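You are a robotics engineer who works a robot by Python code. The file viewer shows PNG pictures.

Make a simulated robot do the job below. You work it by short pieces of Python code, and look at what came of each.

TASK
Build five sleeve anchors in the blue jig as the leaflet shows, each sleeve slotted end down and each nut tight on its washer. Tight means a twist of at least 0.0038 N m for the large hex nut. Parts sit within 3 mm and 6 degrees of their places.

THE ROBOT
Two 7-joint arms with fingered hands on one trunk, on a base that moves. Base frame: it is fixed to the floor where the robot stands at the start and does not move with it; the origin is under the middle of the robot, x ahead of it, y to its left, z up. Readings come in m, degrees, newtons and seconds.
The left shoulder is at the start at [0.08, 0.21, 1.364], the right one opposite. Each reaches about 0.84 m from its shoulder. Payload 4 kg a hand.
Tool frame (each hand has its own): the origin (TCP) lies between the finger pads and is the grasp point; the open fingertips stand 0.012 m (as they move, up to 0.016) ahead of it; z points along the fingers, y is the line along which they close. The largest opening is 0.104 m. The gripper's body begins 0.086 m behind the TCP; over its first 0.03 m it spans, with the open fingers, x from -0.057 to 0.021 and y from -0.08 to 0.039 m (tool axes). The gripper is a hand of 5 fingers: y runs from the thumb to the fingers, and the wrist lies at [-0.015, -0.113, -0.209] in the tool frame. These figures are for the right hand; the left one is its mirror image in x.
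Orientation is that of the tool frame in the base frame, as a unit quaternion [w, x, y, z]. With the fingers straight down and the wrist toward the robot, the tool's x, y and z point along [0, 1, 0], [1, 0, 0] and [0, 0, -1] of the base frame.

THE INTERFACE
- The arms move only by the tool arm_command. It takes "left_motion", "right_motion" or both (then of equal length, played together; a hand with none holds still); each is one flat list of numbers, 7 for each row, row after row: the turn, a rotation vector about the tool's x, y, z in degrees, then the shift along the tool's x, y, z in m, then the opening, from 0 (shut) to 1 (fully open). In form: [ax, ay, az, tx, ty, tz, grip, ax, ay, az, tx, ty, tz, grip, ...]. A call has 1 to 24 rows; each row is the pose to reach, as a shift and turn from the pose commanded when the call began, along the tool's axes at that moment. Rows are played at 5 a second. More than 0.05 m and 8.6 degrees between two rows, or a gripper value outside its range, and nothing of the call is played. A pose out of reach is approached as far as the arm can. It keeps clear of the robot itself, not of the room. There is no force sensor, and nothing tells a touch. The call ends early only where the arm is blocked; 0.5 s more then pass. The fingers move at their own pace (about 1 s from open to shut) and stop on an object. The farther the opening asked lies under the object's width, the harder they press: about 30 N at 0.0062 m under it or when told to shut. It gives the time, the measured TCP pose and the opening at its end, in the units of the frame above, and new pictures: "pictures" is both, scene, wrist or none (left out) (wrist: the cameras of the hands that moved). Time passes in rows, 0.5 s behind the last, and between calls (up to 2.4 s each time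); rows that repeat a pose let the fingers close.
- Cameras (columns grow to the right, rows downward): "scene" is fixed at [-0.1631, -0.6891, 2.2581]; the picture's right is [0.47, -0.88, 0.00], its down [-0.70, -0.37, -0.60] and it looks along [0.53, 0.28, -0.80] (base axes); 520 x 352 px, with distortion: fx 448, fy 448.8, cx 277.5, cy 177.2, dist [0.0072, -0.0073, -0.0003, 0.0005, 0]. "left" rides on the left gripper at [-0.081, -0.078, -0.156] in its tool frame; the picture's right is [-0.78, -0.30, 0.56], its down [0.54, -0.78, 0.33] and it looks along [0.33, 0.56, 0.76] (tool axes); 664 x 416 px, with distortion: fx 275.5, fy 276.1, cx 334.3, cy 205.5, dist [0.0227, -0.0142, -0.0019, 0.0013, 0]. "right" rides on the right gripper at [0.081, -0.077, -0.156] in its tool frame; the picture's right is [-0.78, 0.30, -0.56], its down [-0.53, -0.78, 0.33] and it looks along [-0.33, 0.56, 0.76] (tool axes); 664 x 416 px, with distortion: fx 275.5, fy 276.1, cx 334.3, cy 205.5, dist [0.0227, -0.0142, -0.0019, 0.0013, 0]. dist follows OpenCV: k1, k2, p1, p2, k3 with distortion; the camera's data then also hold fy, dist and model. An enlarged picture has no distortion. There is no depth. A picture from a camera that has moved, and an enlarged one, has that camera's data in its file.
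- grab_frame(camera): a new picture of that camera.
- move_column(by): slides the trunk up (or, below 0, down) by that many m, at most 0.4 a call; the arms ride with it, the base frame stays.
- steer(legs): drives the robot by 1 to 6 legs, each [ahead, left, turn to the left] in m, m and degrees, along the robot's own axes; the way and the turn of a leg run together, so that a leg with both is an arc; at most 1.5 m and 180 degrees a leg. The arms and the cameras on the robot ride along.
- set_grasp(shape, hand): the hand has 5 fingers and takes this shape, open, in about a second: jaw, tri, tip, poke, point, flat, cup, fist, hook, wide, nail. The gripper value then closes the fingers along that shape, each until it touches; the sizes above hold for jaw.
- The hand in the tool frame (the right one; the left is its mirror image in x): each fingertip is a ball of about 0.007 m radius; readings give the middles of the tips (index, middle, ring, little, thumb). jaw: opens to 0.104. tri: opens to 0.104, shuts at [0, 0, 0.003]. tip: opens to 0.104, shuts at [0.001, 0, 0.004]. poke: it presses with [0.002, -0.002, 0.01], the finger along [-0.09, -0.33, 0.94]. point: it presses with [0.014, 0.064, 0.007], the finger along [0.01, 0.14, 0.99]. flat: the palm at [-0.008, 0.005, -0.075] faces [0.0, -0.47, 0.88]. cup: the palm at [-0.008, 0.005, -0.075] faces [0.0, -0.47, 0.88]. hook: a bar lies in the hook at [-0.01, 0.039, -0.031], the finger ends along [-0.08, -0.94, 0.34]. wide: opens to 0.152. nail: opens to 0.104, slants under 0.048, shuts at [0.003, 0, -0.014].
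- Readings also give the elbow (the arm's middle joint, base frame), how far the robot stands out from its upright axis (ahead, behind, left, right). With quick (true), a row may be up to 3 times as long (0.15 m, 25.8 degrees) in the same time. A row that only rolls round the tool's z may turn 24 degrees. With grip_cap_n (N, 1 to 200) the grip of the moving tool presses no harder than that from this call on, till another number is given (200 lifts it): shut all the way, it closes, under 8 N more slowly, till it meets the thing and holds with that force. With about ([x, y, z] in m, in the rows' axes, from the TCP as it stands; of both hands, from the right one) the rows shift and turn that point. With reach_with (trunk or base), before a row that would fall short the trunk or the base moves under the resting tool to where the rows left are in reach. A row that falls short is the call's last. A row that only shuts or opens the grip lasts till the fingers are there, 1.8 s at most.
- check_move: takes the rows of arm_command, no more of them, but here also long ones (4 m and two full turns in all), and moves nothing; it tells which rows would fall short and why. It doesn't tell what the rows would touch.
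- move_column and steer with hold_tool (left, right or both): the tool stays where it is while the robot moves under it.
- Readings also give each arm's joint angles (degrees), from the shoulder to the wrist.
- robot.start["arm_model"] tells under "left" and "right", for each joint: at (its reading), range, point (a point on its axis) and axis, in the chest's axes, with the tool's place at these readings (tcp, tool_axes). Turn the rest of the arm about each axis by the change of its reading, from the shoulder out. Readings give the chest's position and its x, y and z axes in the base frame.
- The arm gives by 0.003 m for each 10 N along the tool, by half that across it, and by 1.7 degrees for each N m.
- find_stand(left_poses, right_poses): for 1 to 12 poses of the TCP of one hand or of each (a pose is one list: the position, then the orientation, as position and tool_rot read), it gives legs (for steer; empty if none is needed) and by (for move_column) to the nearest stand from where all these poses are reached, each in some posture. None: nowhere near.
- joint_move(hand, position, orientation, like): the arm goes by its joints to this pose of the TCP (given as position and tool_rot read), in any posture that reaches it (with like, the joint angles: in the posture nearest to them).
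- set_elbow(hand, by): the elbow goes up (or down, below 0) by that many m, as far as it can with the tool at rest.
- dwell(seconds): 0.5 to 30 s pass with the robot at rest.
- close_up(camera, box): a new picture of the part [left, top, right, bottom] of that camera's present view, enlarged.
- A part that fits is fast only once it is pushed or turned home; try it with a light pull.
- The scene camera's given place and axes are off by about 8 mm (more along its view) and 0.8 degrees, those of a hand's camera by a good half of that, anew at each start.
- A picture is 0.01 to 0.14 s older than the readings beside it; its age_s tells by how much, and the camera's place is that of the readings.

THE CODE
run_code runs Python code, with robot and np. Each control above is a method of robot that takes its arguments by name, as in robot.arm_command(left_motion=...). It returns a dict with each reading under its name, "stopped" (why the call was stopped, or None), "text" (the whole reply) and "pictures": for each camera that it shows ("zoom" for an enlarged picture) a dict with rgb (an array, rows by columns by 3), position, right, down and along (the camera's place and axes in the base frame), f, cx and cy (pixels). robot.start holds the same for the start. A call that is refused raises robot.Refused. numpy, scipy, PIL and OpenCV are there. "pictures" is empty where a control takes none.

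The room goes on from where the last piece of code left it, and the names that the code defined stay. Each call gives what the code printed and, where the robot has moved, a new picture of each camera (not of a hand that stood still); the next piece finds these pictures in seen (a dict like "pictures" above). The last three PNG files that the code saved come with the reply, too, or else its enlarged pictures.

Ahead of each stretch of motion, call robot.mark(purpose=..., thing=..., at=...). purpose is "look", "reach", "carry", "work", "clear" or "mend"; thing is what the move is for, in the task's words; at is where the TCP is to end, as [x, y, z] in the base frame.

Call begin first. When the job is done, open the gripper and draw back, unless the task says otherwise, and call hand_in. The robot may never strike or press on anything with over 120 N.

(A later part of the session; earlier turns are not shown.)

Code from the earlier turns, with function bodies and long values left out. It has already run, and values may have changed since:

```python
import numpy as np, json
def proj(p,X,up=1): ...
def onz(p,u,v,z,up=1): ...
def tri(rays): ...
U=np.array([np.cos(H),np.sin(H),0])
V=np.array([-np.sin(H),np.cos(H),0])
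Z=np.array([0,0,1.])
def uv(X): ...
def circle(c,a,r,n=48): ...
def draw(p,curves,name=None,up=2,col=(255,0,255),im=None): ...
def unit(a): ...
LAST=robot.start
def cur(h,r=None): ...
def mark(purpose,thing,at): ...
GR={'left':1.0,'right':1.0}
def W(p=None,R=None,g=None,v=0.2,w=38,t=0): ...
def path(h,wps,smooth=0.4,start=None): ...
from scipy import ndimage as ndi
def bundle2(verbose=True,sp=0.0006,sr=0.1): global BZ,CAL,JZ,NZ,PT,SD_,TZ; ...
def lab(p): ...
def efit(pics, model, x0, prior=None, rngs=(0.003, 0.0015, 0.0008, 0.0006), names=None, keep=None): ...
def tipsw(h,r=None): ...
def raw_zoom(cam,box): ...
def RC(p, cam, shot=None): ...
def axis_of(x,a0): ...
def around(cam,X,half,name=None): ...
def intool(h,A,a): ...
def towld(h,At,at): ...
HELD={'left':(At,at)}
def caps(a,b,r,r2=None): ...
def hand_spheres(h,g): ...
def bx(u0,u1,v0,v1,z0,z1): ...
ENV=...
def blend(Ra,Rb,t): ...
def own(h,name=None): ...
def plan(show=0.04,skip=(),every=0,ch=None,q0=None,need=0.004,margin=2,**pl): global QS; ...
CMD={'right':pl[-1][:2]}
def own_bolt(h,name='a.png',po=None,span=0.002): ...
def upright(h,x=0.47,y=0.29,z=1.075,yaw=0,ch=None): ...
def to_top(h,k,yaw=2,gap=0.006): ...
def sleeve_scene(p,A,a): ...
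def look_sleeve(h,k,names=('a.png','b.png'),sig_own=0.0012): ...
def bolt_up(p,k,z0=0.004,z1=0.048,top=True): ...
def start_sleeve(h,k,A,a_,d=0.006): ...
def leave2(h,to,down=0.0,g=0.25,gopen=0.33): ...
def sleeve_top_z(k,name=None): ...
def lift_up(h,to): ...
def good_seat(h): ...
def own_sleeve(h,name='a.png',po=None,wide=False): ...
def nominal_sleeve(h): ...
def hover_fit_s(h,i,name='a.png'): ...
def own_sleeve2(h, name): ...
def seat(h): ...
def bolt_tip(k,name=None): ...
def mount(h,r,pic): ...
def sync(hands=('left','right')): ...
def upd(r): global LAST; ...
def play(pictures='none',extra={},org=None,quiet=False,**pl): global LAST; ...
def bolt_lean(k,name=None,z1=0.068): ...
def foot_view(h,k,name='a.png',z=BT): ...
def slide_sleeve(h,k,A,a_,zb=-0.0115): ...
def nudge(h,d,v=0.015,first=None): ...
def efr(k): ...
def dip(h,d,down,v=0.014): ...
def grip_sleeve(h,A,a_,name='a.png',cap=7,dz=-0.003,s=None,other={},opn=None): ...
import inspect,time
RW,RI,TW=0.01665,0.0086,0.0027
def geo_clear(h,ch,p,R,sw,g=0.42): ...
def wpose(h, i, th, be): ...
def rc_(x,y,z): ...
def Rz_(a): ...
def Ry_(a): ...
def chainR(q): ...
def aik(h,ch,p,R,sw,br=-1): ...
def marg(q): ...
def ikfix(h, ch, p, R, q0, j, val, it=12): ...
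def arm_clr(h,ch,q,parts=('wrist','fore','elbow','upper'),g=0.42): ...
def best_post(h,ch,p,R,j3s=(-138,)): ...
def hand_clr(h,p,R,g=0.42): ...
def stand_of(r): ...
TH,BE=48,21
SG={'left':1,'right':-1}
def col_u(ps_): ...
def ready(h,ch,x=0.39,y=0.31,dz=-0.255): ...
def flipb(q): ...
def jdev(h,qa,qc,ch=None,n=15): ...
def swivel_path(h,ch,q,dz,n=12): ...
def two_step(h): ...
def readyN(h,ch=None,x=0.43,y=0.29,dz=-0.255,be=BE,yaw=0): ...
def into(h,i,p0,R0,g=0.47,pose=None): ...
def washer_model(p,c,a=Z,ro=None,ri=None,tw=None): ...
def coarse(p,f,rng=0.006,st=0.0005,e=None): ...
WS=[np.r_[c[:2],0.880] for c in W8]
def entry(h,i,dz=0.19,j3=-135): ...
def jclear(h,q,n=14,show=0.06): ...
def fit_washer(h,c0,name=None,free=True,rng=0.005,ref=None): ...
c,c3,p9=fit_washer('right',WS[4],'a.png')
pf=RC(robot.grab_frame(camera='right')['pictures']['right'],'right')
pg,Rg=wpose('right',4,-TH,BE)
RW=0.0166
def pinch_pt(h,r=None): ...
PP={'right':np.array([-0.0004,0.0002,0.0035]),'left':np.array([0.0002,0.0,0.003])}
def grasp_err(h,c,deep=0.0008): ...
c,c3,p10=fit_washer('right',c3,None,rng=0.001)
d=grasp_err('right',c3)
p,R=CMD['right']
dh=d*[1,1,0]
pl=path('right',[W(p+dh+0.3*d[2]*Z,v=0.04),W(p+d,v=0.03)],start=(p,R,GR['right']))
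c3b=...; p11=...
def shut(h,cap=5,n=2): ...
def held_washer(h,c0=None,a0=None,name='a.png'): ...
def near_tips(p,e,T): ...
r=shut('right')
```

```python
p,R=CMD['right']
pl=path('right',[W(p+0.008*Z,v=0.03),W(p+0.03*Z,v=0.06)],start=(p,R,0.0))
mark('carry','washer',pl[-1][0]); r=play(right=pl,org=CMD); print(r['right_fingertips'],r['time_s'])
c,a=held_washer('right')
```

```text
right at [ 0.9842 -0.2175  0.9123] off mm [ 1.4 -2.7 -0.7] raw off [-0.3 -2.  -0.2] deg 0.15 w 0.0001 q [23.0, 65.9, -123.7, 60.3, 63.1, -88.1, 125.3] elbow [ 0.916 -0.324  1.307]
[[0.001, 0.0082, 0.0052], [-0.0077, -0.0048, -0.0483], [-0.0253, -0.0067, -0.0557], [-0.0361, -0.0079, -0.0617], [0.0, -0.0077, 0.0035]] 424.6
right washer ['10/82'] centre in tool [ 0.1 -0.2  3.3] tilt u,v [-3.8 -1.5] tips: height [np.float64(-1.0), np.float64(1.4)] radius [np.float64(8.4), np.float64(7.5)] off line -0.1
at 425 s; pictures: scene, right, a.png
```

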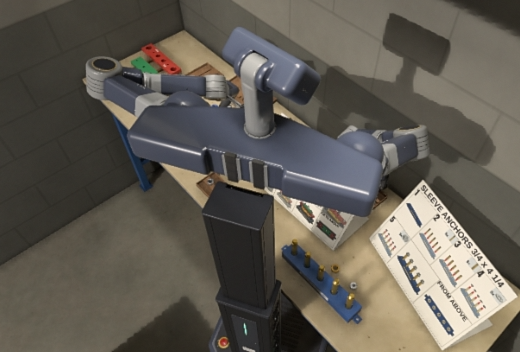

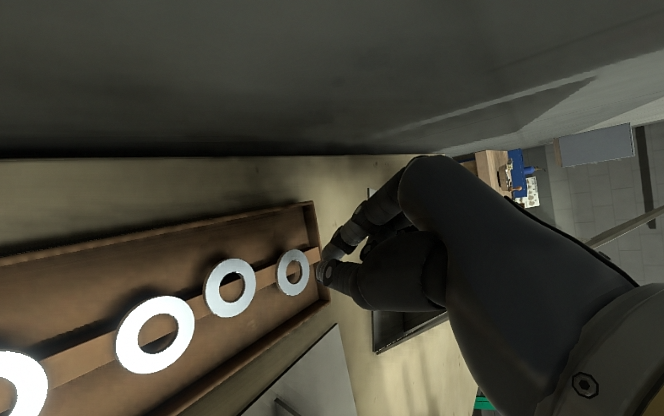

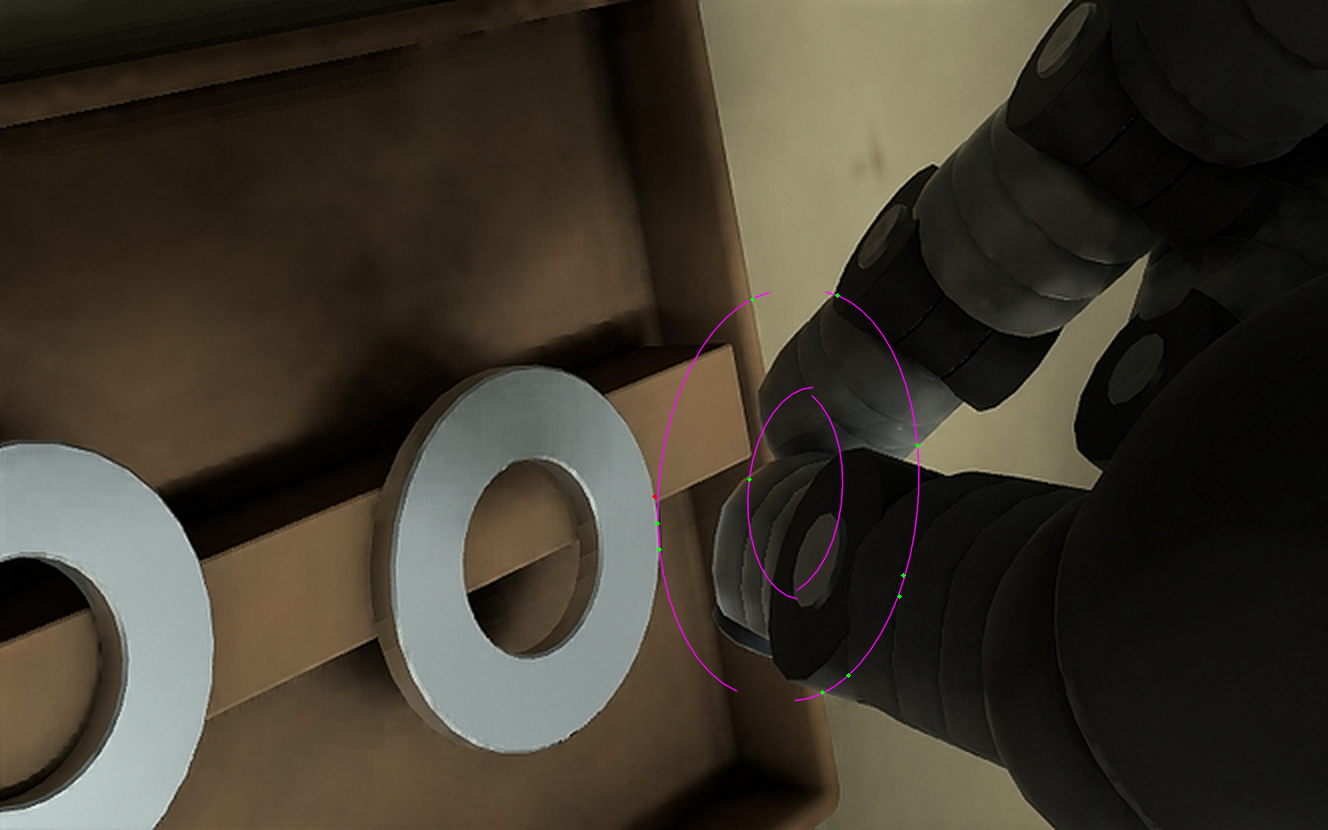

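```python
c,c3n,p12=fit_washer('right',c3b-0.003*U-0.002*V,'a.png',rng=0.006)
print('moved',(uv(c3n-c3b)*1000).round(1))
c,c33,_=fit_washer('right',WS[3]+0.002*Z,None,rng=0.005)
po=own('right')
for px in ((608,392),(731,345),(750,457),(658,500),(378,492),(378,637)): print(px,uv(onz(po,*px,c3n[2]-TW,2)).round(4))
```

```text
on plane [ 0.9779 -0.2147  0.8818] ['35/82'] by size [ 0.9783 -0.214   0.8827] ['27/82'] dist 0.211
moved [-4.3  3.2  0.9]
on plane [ 0.9884 -0.1622  0.882 ] ['57/82'] by size [ 0.988  -0.1631  0.8804] ['68/82'] dist 0.177
(608, 392) [ 0.9896 -0.2272  0.88  ]
(731, 345) [ 0.9889 -0.2456  0.88  ]
(750, 457) [ 0.9775 -0.2452  0.88  ]
(658, 500) [ 0.9779 -0.2309  0.88  ]
(378, 492) [ 0.9898 -0.1981  0.88  ]
(378, 637) [ 0.9785 -0.1951  0.88  ]
at 428 s; pictures: a.png
```

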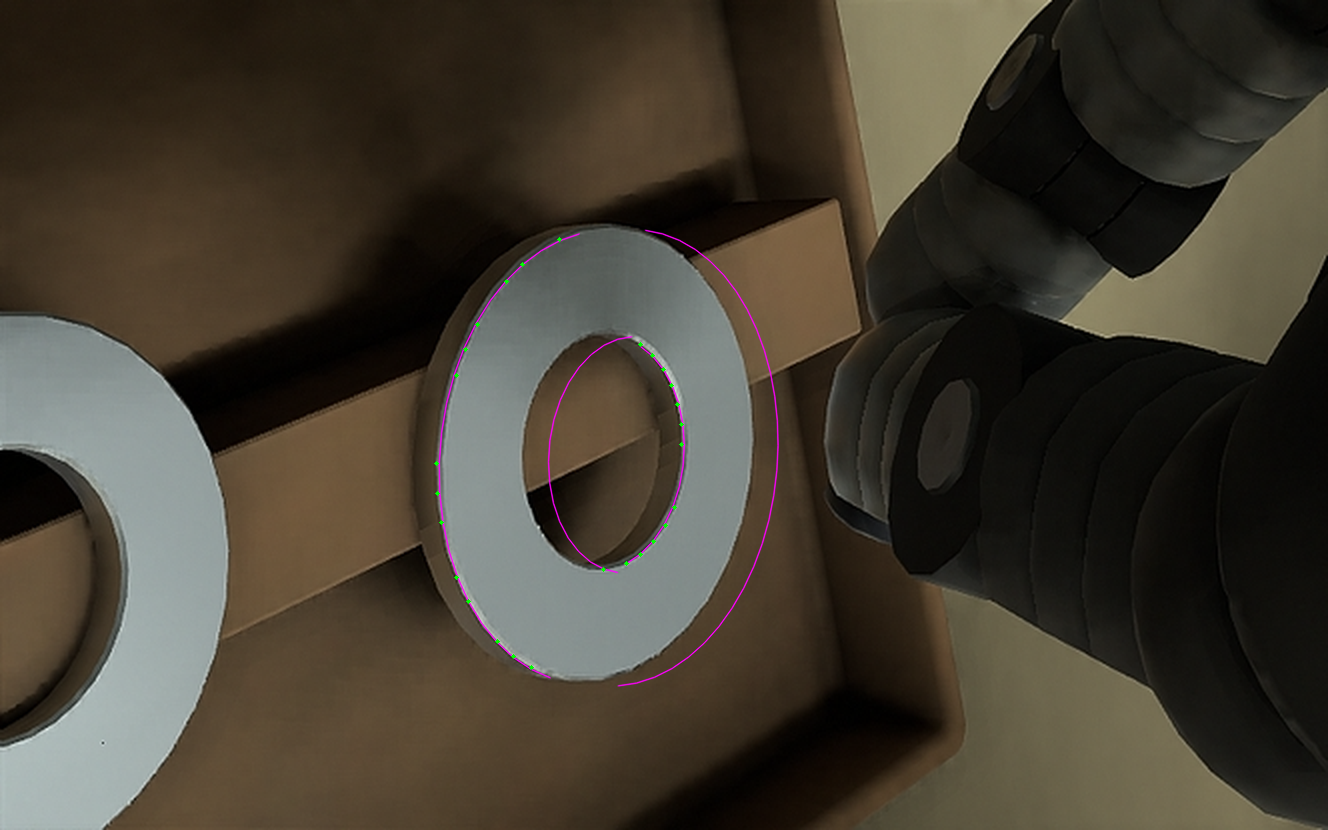

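```python
CH=0.0002
def wtop(p,c,a=Z,b=None):
    b=CH if b is None else b
    return [circle(c,a,RW-b,56),circle(c,a,RI+b,32)]
def bright_init(p,c0,a=Z,rng=0.007,e=None):
    L=lab(p)[...,0].astype(float); L=ndi.gaussian_filter(L,1.0); e=e or (U,V); best=(-1e9,None)
    Xi=np.vstack([circle(c0,a,RW-0.0009,40),circle(c0,a,RI+0.0009,24)]); Xo=np.vstack([circle(c0,a,RW+0.0006,40),circle(c0,a,RI-0.0006,24)])
    for s in np.arange(-rng,rng+1e-6,0.0005):
        for t in np.arange(-rng,rng+1e-6,0.0005):
            d=s*e[0]+t*e[1]; qi=proj(p,Xi+d); qo=proj(p,Xo+d)
            v=np.clip(ndi.map_coordinates(L,[qi[:,1],qi[:,0]],order=1)-ndi.map_coordinates(L,[qo[:,1],qo[:,0]],order=1),-15,15).mean()
            if v>best[0]: best=(v,d)
    return c0+best[1]
def fit_washer(h,c0,name=None,rng=0.006,p=None,keep=None):
    p=p or RC(around(h,[c0],0.032),h); c0=bright_init(p,c0,Z,rng)
    y,info,sd=efit([p],lambda y,p,k:wtop(p,c0+y[:3],Z,CH+y[3]),np.zeros(4),prior=lambda y:[y[3]/0.0003],rngs=(0.0008,0.0005,0.0003),names=[name],keep=keep); c=c0+y[:3]
    print('washer at',uv(c).round(4),info,'edge',round((CH+y[3])*1000,2),'dist',np.linalg.norm(c-p['position']).round(4)); return c,p
for nm,p_,c_ in (('p9',p9,WS[4]),('p10',p10,c3),('p11',p11,c3b)): fit_washer('right',c_,p=p_)
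c4,p12=fit_washer('right',c3b-0.004*U+0.005*V,'a.png')
c33,_=fit_washer('right',c33)
print('moved',(uv(c4-c3b)*1000).round(1))
```

```text
washer at [ 0.9823 -0.2173  0.8797] ['73/90'] edge 0.17 dist 0.3453
washer at [ 0.9826 -0.2182  0.8821] ['77/90'] edge 0.03 dist 0.2075
washer at [ 0.9824 -0.2175  0.8814] ['76/90'] edge -0.1 dist 0.1941
washer at [ 0.9786 -0.2139  0.88  ] ['73/90'] edge -0.09 dist 0.2118
washer at [ 0.9879 -0.1633  0.8804] ['78/90'] edge 0.17 dist 0.1792
moved [-3.9  3.3 -1.8]
at 431 s; pictures: a.png
```

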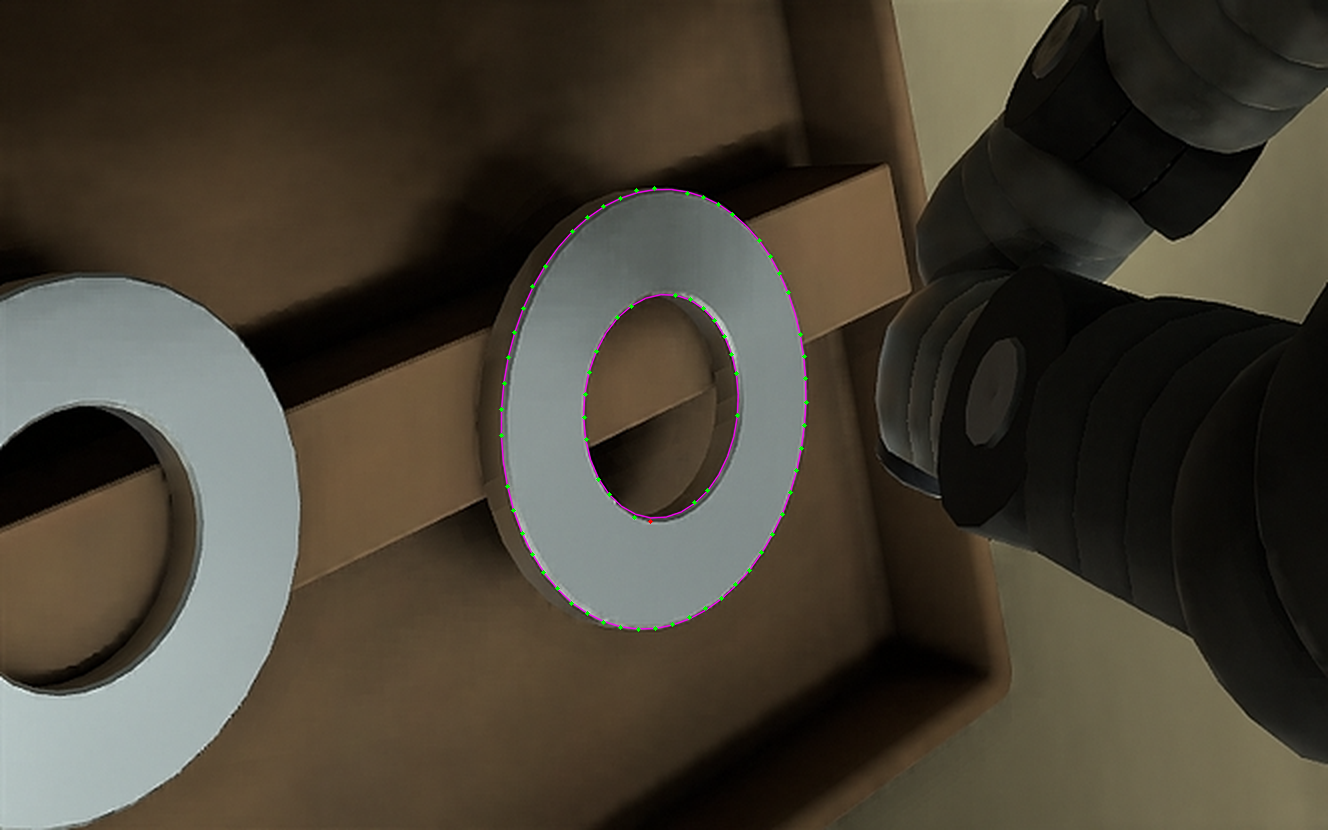

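```python
PP['right']=np.array([0.0002,0.0,-0.0005])
def wgrasp(h,c,th,be,deep=0.0008,along=0):
    R=wpose(h,0,SG[h]*th,be)[1]; return c-(0.5*TW+deep)*Z-R@PP[h]+along*R[:,1],R
c4e=c4+0.0004*Z
pg,Rg=wgrasp('right',c4e,42,25,along=0.0025)
p0,R0=cur('right')
pl=path('right',[W(p0+0.3*(pg-p0)*[1,1,0],blend(R0,Rg,0.6),g=0.47,t=0.8),W(pg+0.016*Z,Rg,v=0.03)])
if plan(right=pl):
    mark('mend','washer',pg); r=play(right=pl); print(r['right_fingertips'])
    c4b,p13=fit_washer('right',c4,'a.png',rng=0.003); grasp_err('right',c4b)
```

```text
right 10 rows; end q [  19.   63. -125.   54.   62.  -86.  119.] miss 0.0 limit margin 22.0 (j3 row 9) max step 1.0
clearance: [('right hand wall', 18, 0), ('right hand table', 19, 9), ('right wrist card1', 26, 5), ('right fore card1', 30, 9)]
10 rows: every row is in reach
right at [ 0.9816 -0.2157  0.8939] off mm [1.4 0.2 0.1] raw off [-0.4 -0.4  2.1] deg 0.49 w 0.0475 q [19.6, 63.1, -124.6, 55.6, 61.7, -86.8, 119.8] elbow [ 0.91  -0.309  1.292]
[[0.0004, 0.0309, 0.0038], [-0.0084, -0.0036, -0.0474], [-0.0253, -0.0067, -0.0557], [-0.0369, -0.0083, -0.0615], [0.0002, -0.0322, 0.0034]]
washer at [ 0.9799 -0.2127  0.8808] ['74/90'] edge -0.1 dist 0.1975
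to go: side 0.6 along -3.2 up -15.6 mm
at 436 s; pictures: scene, right, a.png
```

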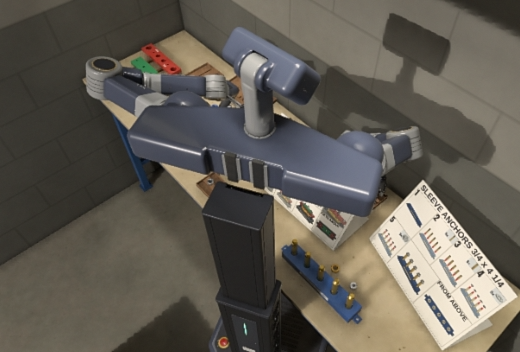

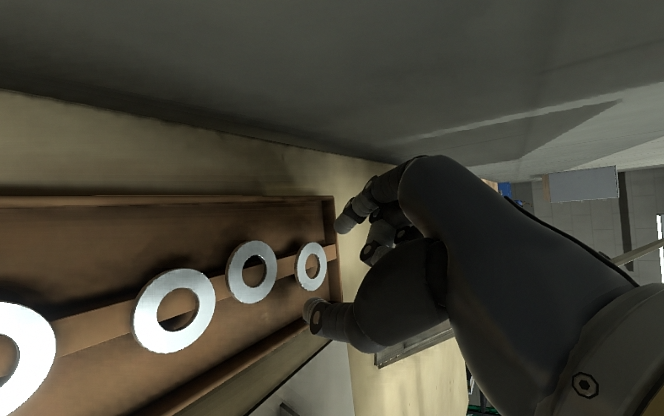

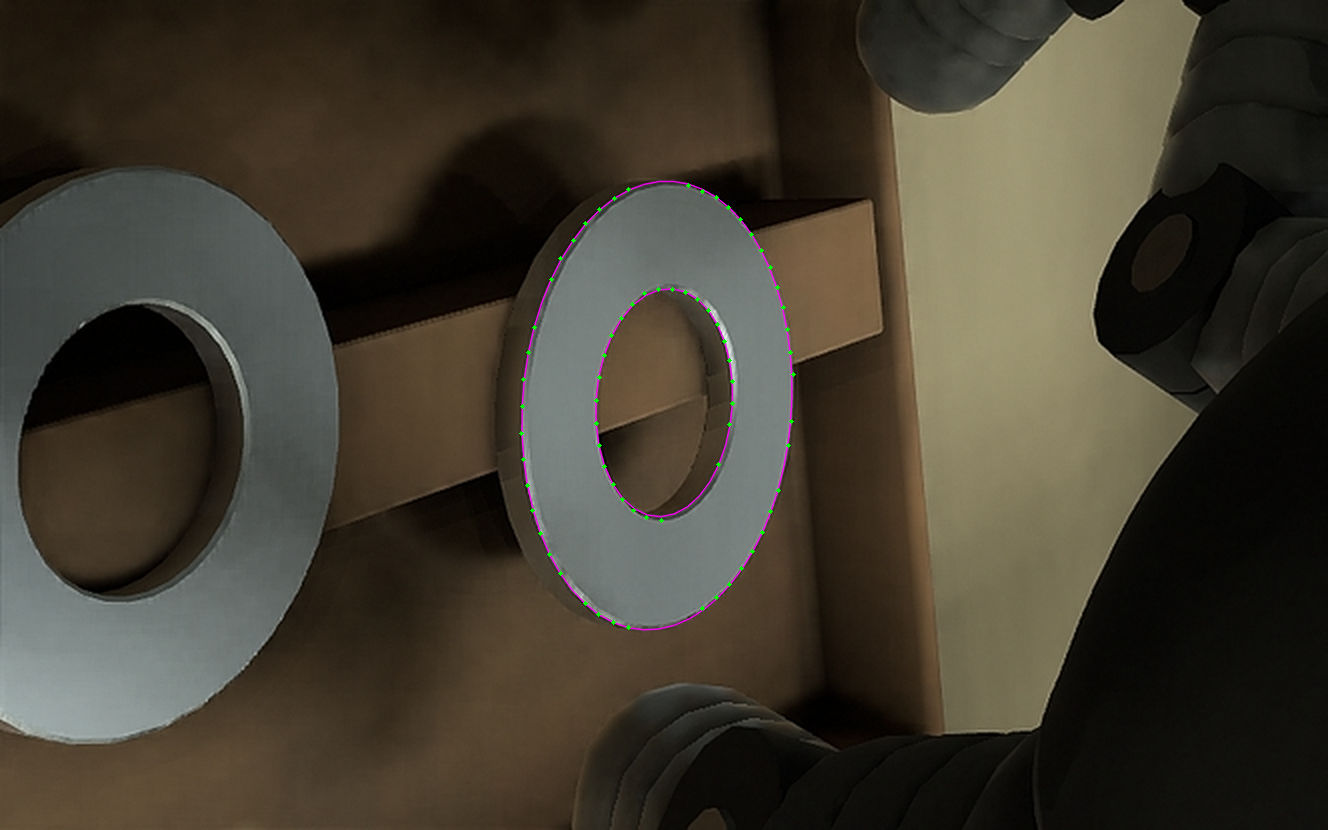

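```python
def go_pinch(h,c,along=0.0,deep=0.0008,look=True):
    d=grasp_err(h,c,deep); p,R=CMD[h]; d=d+along*unit(R[:,1]*[1,1,0]); dh=d*[1,1,0]
    pl=path(h,[W(p+dh+0.3*d[2]*Z,v=0.04),W(p+d,v=0.03)],start=(p,R,GR[h]))
    if not plan(**{h:pl}): return None
    return play(**{h:pl},org=CMD)
def held_washer(h,c0=None,a0=None,name='a.png'):
    po=own(h); T=tipsw(h)
    if c0 is None: c0,a0=towld(h,*HELD[h])
    c0=bright_init(po,c0,a0,0.005,(po['right'],po['down']))
    keep=lambda p,e,n,k: ~near_tips(p,e,T)
    x,info,sd=efit([po],lambda x,p,k:wtop(p,c0+x[:3],axis_of(x[3:5]*20,a0),x[5]),np.zeros(6),prior=lambda x:np.r_[x[:5]/0.008,x[5]/0.0002],rngs=(0.0016,0.0012,0.0008,0.0005,0.0003),names=[name],keep=keep)
    c=c0+x[:3]; a=axis_of(x[3:5]*20,a0); HELD[h]=intool(h,c,a); m=c-0.5*TW*a; p_,R_=cur(h); dd=m-(p_+R_@PP[h]); y=unit(R_[:,1]); e=np.cross(y,a); e*=np.sign(e@R_[:,0])
    print(h,'washer',info,'centre in tool',(HELD[h][0]*1000).round(1),'tilt u,v',np.degrees(uv(a)[:2]).round(1),'from pinch: side %.1f along %.1f up %.1f'%(dd@e*1000,dd@y*1000,dd@a*1000),'w',LAST[h+'_grip_width'])
    return c,a
r=go_pinch('right',c4b+0.0003*Z,0.0025)
c4c,p14=fit_washer('right',c4b,'b.png',rng=0.003); d=grasp_err('right',c4c)
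if abs(d[2])<0.0015:
    r=shut('right'); print(r['right_fingertips']); c,a=held_washer('right',c4c+0.002*cur('right')[1][:,1],Z)
```

```text
to go: side 0.6 along -3.2 up -15.3 mm
right 5 rows; end q [  18.   61. -125.   51.   62.  -85.  118.] miss 0.0 limit margin 22.0 (j3 row 0) max step 2.0
clearance: [('right hand table', 4, 4), ('right fore card1', 23, 4), ('right wrist card1', 30, 0), ('right hand wall', 32, 0)]
5 rows: every row is in reach
NOT OK
washer at [ 0.9798 -0.2129  0.8808] ['80/90'] edge -0.1 dist 0.1978
to go: side 0.5 along -3.2 up -15.7 mm
at 438 s; pictures: scene, b.png
```

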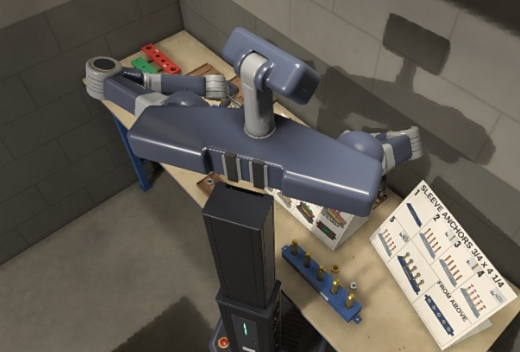

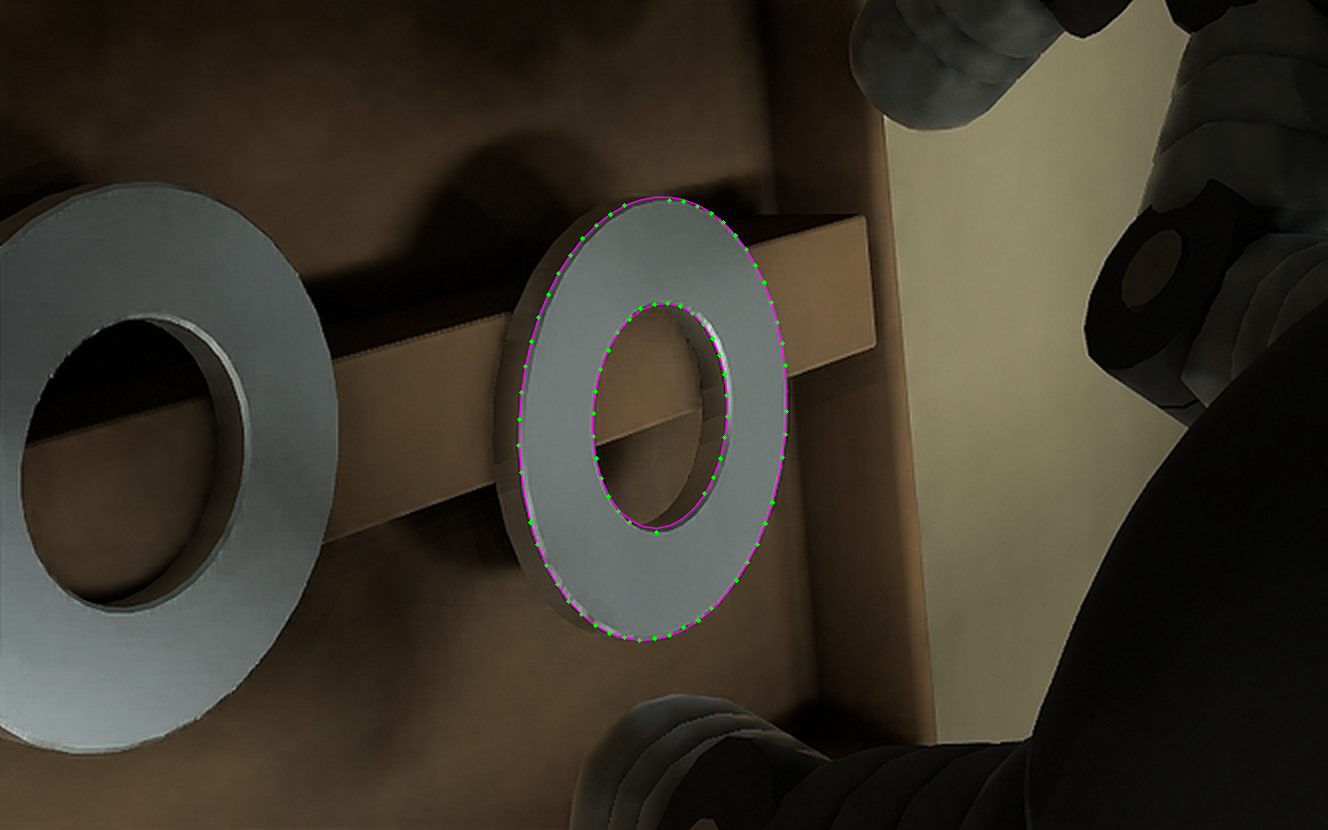

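```python
hand_spheres_tri=hand_spheres
def hand_spheres(h,g):
    yo=0.007+max(g,0.2)*0.052; k=(yo-0.0235)
    S=[caps((0,yo,0.003),(0.002,yo+0.007,-0.0095),0.007,0.008),caps((0.002,yo+0.007,-0.0095),(0.006,0.038+0.6*k,-0.034),0.008,0.009),caps((0.006,0.038+0.6*k,-0.034),(0.009,0.028,-0.07),0.009,0.012)]
    S+=[caps((0,-yo,0.003),(0,-yo-0.01,-0.02),0.007,0.01),caps((0,-yo-0.01,-0.02),(0,-0.042-0.4*k,-0.055),0.01,0.014),caps((0,-0.042-0.4*k,-0.055),(0,-0.035,-0.1),0.014,0.02)]
    S+=[caps((-0.01,0.022,-0.03),(-0.009,-0.004,-0.043),0.009),caps((-0.01,0.022,-0.03),(-0.01,0.028,-0.07),0.01)]
    S+=[caps((-0.027,0.022,-0.038),(-0.027,-0.005,-0.05),0.009),caps((-0.042,0.016,-0.045),(-0.038,-0.008,-0.058),0.009),caps((-0.027,0.022,-0.038),(-0.027,0.025,-0.07),0.01),caps((-0.042,0.016,-0.045),(-0.044,0.015,-0.07),0.01)]
    for x in (0.003,-0.017,-0.037): S.append(caps((x,0.018,-0.08),(x,-0.035,-0.12),0.02))
    S+=[caps((-0.015,-0.062,-0.141),(-0.015,-0.085,-0.171),0.04),np.array([[0.081,-0.077,-0.156,0.022]]),caps((0.02,-0.09,-0.17),(0.081,-0.077,-0.156),0.008)]
    S=np.vstack(S)
    if h=='left': S[:,0]*=-1
    return S
r=go_pinch('right',c4b+0.0003*Z,0.0025)
c4c,p14=fit_washer('right',c4b,'b.png',rng=0.003); d=grasp_err('right',c4c)
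if abs(d[2])<0.0015:
    r=shut('right'); print(r['right_fingertips']); c,a=held_washer('right',c4c+0.002*cur('right')[1][:,1],Z)
```

```text
to go: side 0.6 along -3.2 up -15.3 mm
right 5 rows; end q [  18.   61. -125.   51.   62.  -85.  118.] miss 0.0 limit margin 22.0 (j3 row 0) max step 2.0
clearance: [('right hand table', 8, 4), ('right fore card1', 23, 4), ('right wrist card1', 30, 0), ('right hand wall', 32, 0)]
5 rows: every row is in reach
right at [ 0.9798 -0.2136  0.8787] off mm [-0.3  1.3  0.1] raw off [-0.9 -0.1  1.6] deg 0.49 w 0.0475 q [18.1, 60.8, -124.3, 51.7, 61.1, -85.2, 118.9] elbow [ 0.905 -0.303  1.281]
washer at [ 0.9777 -0.2118  0.8805] ['77/90'] edge -0.12 dist 0.1898
to go: side -0.5 along -2.7 up -0.7 mm
right at [ 0.9798 -0.2136  0.8787] off mm [-0.3  1.3  0.2] raw off [-0.9 -0.1  1.6] deg 0.51 w 0.0295 q [18.1, 60.9, -124.3, 51.8, 61.1, -85.2, 118.9] elbow [ 0.905 -0.303  1.281]
[[0.0004, 0.0218, 0.0039], [-0.0081, -0.0039, -0.0533], [-0.0242, -0.0076, -0.0605], [-0.0361, -0.0081, -0.0655], [-0.0005, -0.0206, 0.0026]]
right washer ['67/90'] centre in tool [-1.5  1.3 -1.1] tilt u,v [-0.3  1.1] from pinch: side -1.3 along 1.3 up -0.2 w 0.0295
at 445 s; pictures: scene, right, b.png, a.png
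```

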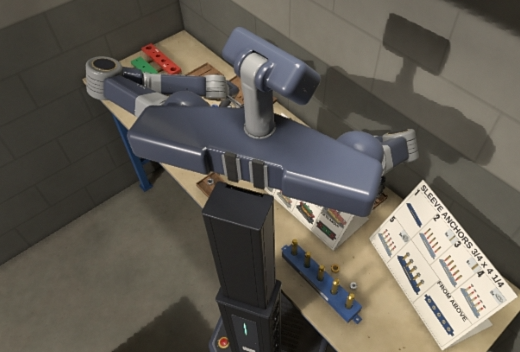

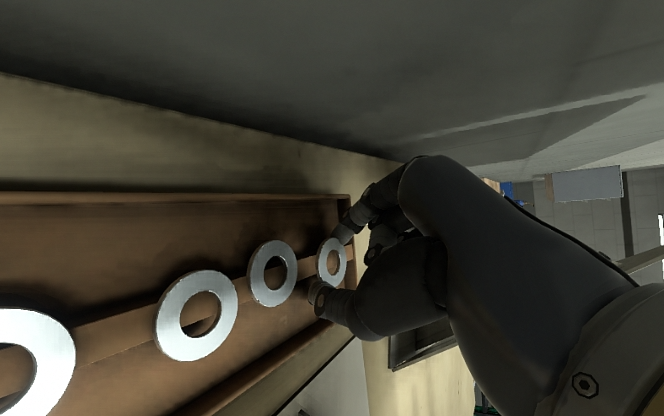

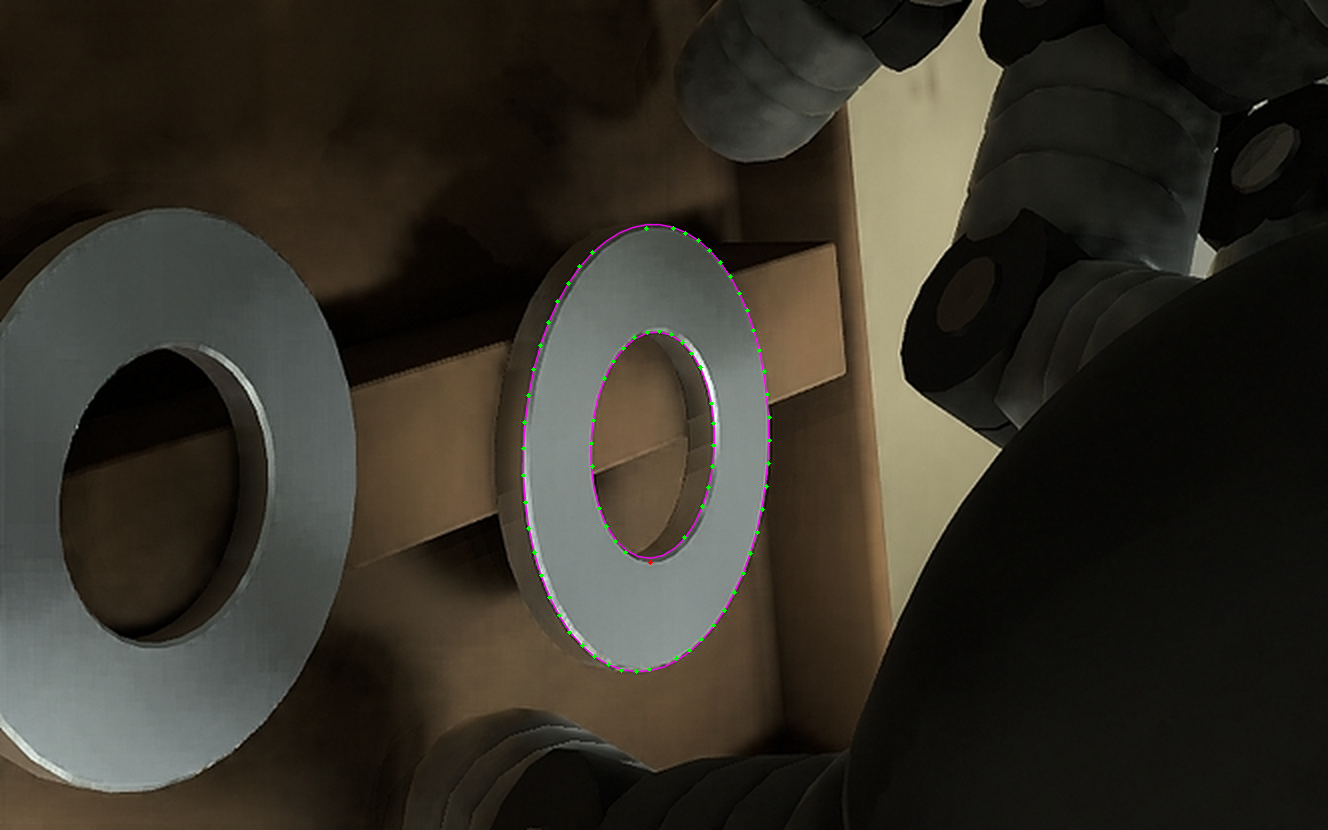

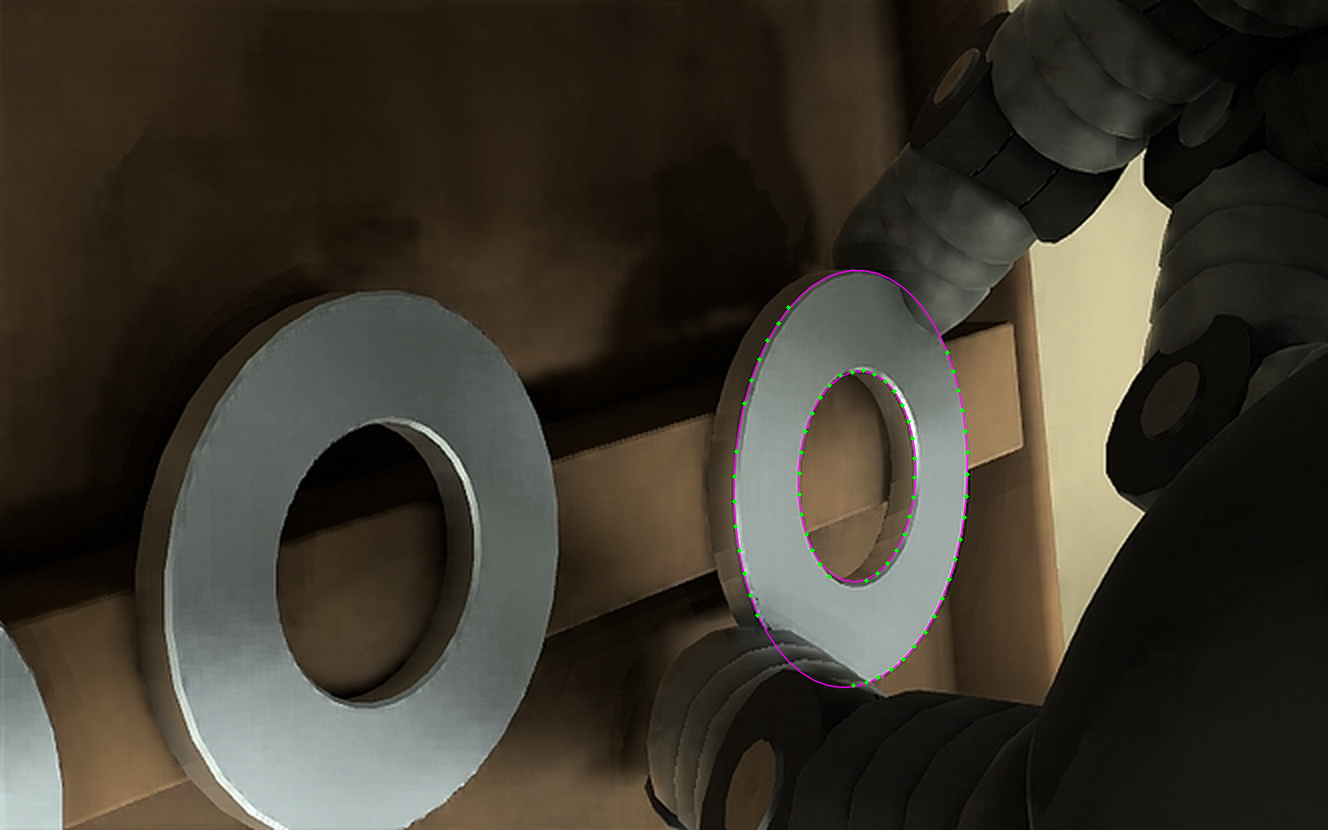

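```python
pz=RC(raw_zoom('right',[322,220,362,262]),'right')
g=np.clip((pz['rgb']/255.)**0.6*255,0,255).astype(np.uint8); pzz=dict(pz); pzz['rgb']=g
p_,R_=cur('right'); y=R_[:,1]
m=c-0.5*TW*a
draw(pzz,[circle(c,a,RW,90),np.array([c,c+0.02*y])],'a.png')
print(pz['rgb'].shape)
```

```text
(415, 664, 3)
at 447 s; pictures: a.png
```

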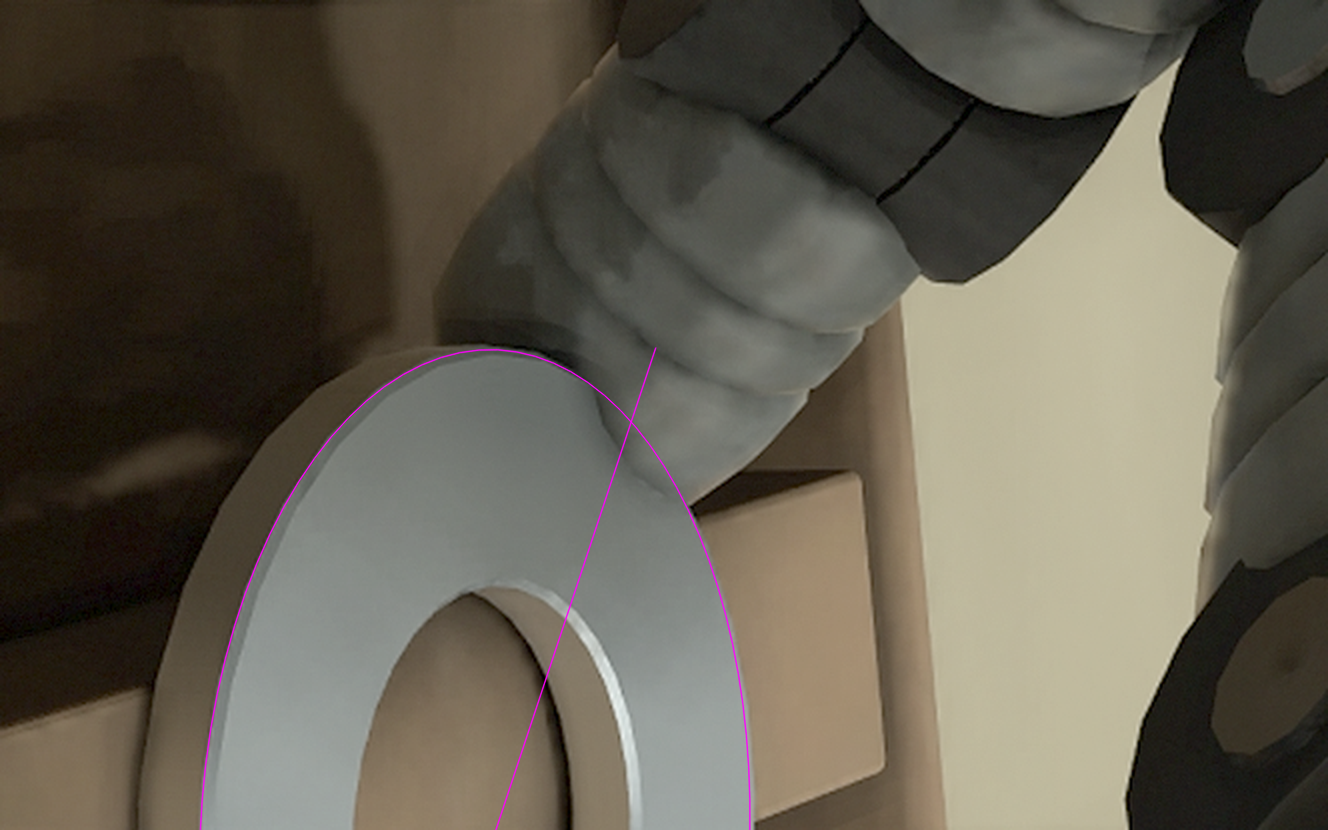

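```python
H1=HELD['right']
p,R=CMD['right']
pl=path('right',[W(p+0.008*Z,v=0.03),W(p+0.02*Z,v=0.04)],start=(p,R,0.0))
mark('carry','washer',pl[-1][0]); r=play(right=pl,org=CMD); print(r['right_fingertips'],r['time_s'])
c,a=held_washer('right')
```

```text
right at [ 0.9781 -0.2129  0.8986] off mm [-2.  2.  0.] raw off [-1.2  0.  -0.3] deg 0.35 w 0.0153 q [19.3, 63.8, -124.8, 56.0, 62.7, -87.3, 119.6] elbow [ 0.913 -0.307  1.295]
[[-0.0003, 0.0167, 0.0039], [-0.0077, -0.0048, -0.048], [-0.025, -0.0079, -0.0558], [-0.0358, -0.0074, -0.0634], [0.0007, -0.0157, 0.0033]] 448.7
right washer ['13/90'] centre in tool [  4.3 -10.5  -9.2] tilt u,v [-6.9  0.7] from pinch: side 7.7 along -10.4 up 5.2 w 0.0153
at 449 s; pictures: scene, right, a.png
```

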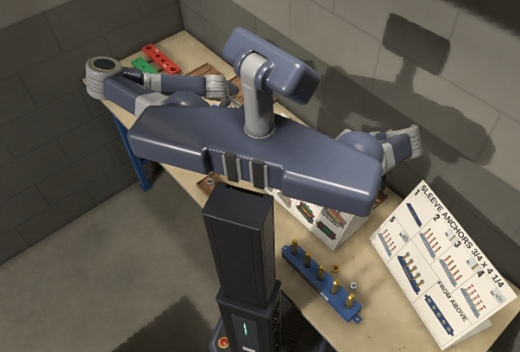

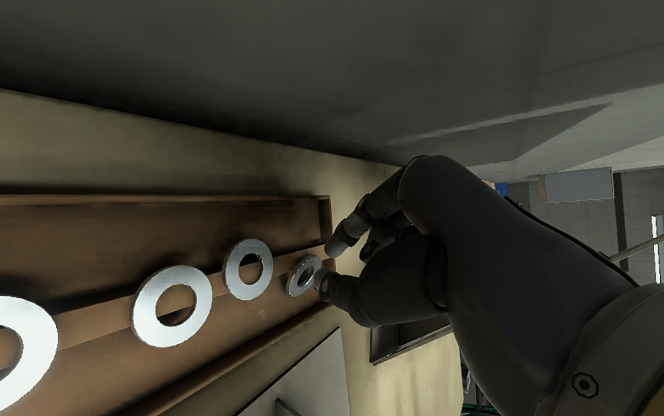

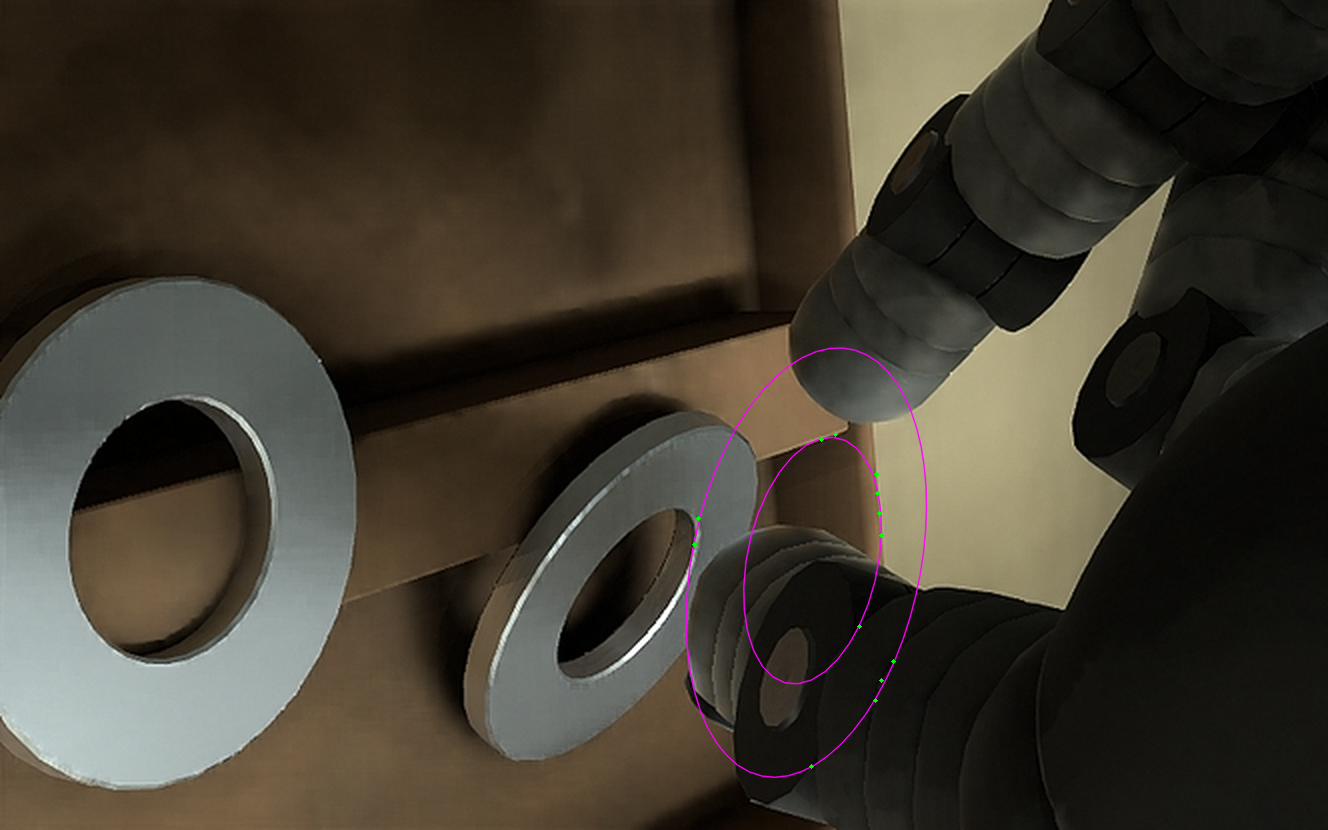

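```python
def fit_tilted(h,c0,a0,name='a.png',p=None,keep=None,rng=0.005):
    p=p or RC(around(h,[c0],0.032),h); best=None
    for tl in (-0.15,0,0.15):
        a1=unit(a0+tl*U); c1=bright_init(p,c0,a1,rng,(p['right'],p['down']))
        x,info,sd=efit([p],lambda x,p,k:wtop(p,c1+x[:3],axis_of(x[3:5]*20,a1),x[5]),np.zeros(6),prior=lambda x:np.r_[x[:5]/0.008,x[5]/0.0002],rngs=(0.0016,0.0012,0.0008,0.0005,0.0003),keep=keep)
        n=int(info[0].split('/')[0])
        if best is None or n>best[0]: best=(n,c1+x[:3],axis_of(x[3:5]*20,a1))
    n,c,a=best; draw(p,wtop(p,c,a,0),name); print('washer',uv(c).round(4),'normal',uv(a).round(3),'tilt',np.degrees(np.arccos(a[2])).round(1),n); return c,a,p
po=own('right')
c0=onz(po,622,592,0.876,2); a0=unit(Z-0.55*U)
cL,aL,pL4=fit_tilted('right',c0,a0)
mark('mend','washer',cur('right')[0])
r=upd(robot.set_grasp(shape='nail',hand='right')); GR['right']=1.0; print(r['right_fingertips'],r['right_grip_width'])
p,R=CMD['right']
r=play(right=path('right',[W(p+0.012*Z,g=0.42,t=0.8)],start=(p,R,1.0)),org=CMD); print(r['right_fingertips'])
po=RC(raw_zoom('right',[270,170,440,350]),'right'); pg_=dict(po); pg_['rgb']=np.clip((po['rgb']/255.)**0.55*255,0,255).astype(np.uint8)
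T=tipsw('right'); draw(pg_,[circle(T[j],po['along'],0.007) for j in (0,4)],'b.png')
```

```text
washer [ 0.9677 -0.2124  0.8764] normal [-0.501  0.014  0.865] tilt 30.1 70
[[0.0001, 0.0531, 0.0033], [-0.0085, -0.0048, -0.0479], [-0.0249, -0.0069, -0.0571], [-0.0363, -0.0083, -0.0638], [-0.0003, -0.0561, 0.0021]] 0.094
right at [ 0.9787 -0.214   0.9113] off mm [-1.4  0.9  0.7] raw off [-2.4  1.4  0.4] deg 0.34 w 0.0434 q [20.3, 65.3, -124.4, 58.6, 62.8, -88.8, 119.9] elbow [ 0.914 -0.31   1.305]
[[0.0009, 0.0285, -0.0137], [-0.0076, -0.004, -0.0464], [-0.0248, -0.0068, -0.0561], [-0.0373, -0.0083, -0.0618], [0.0009, -0.0298, -0.0155]]
at 455 s; pictures: scene, right, a.png, b.png
```

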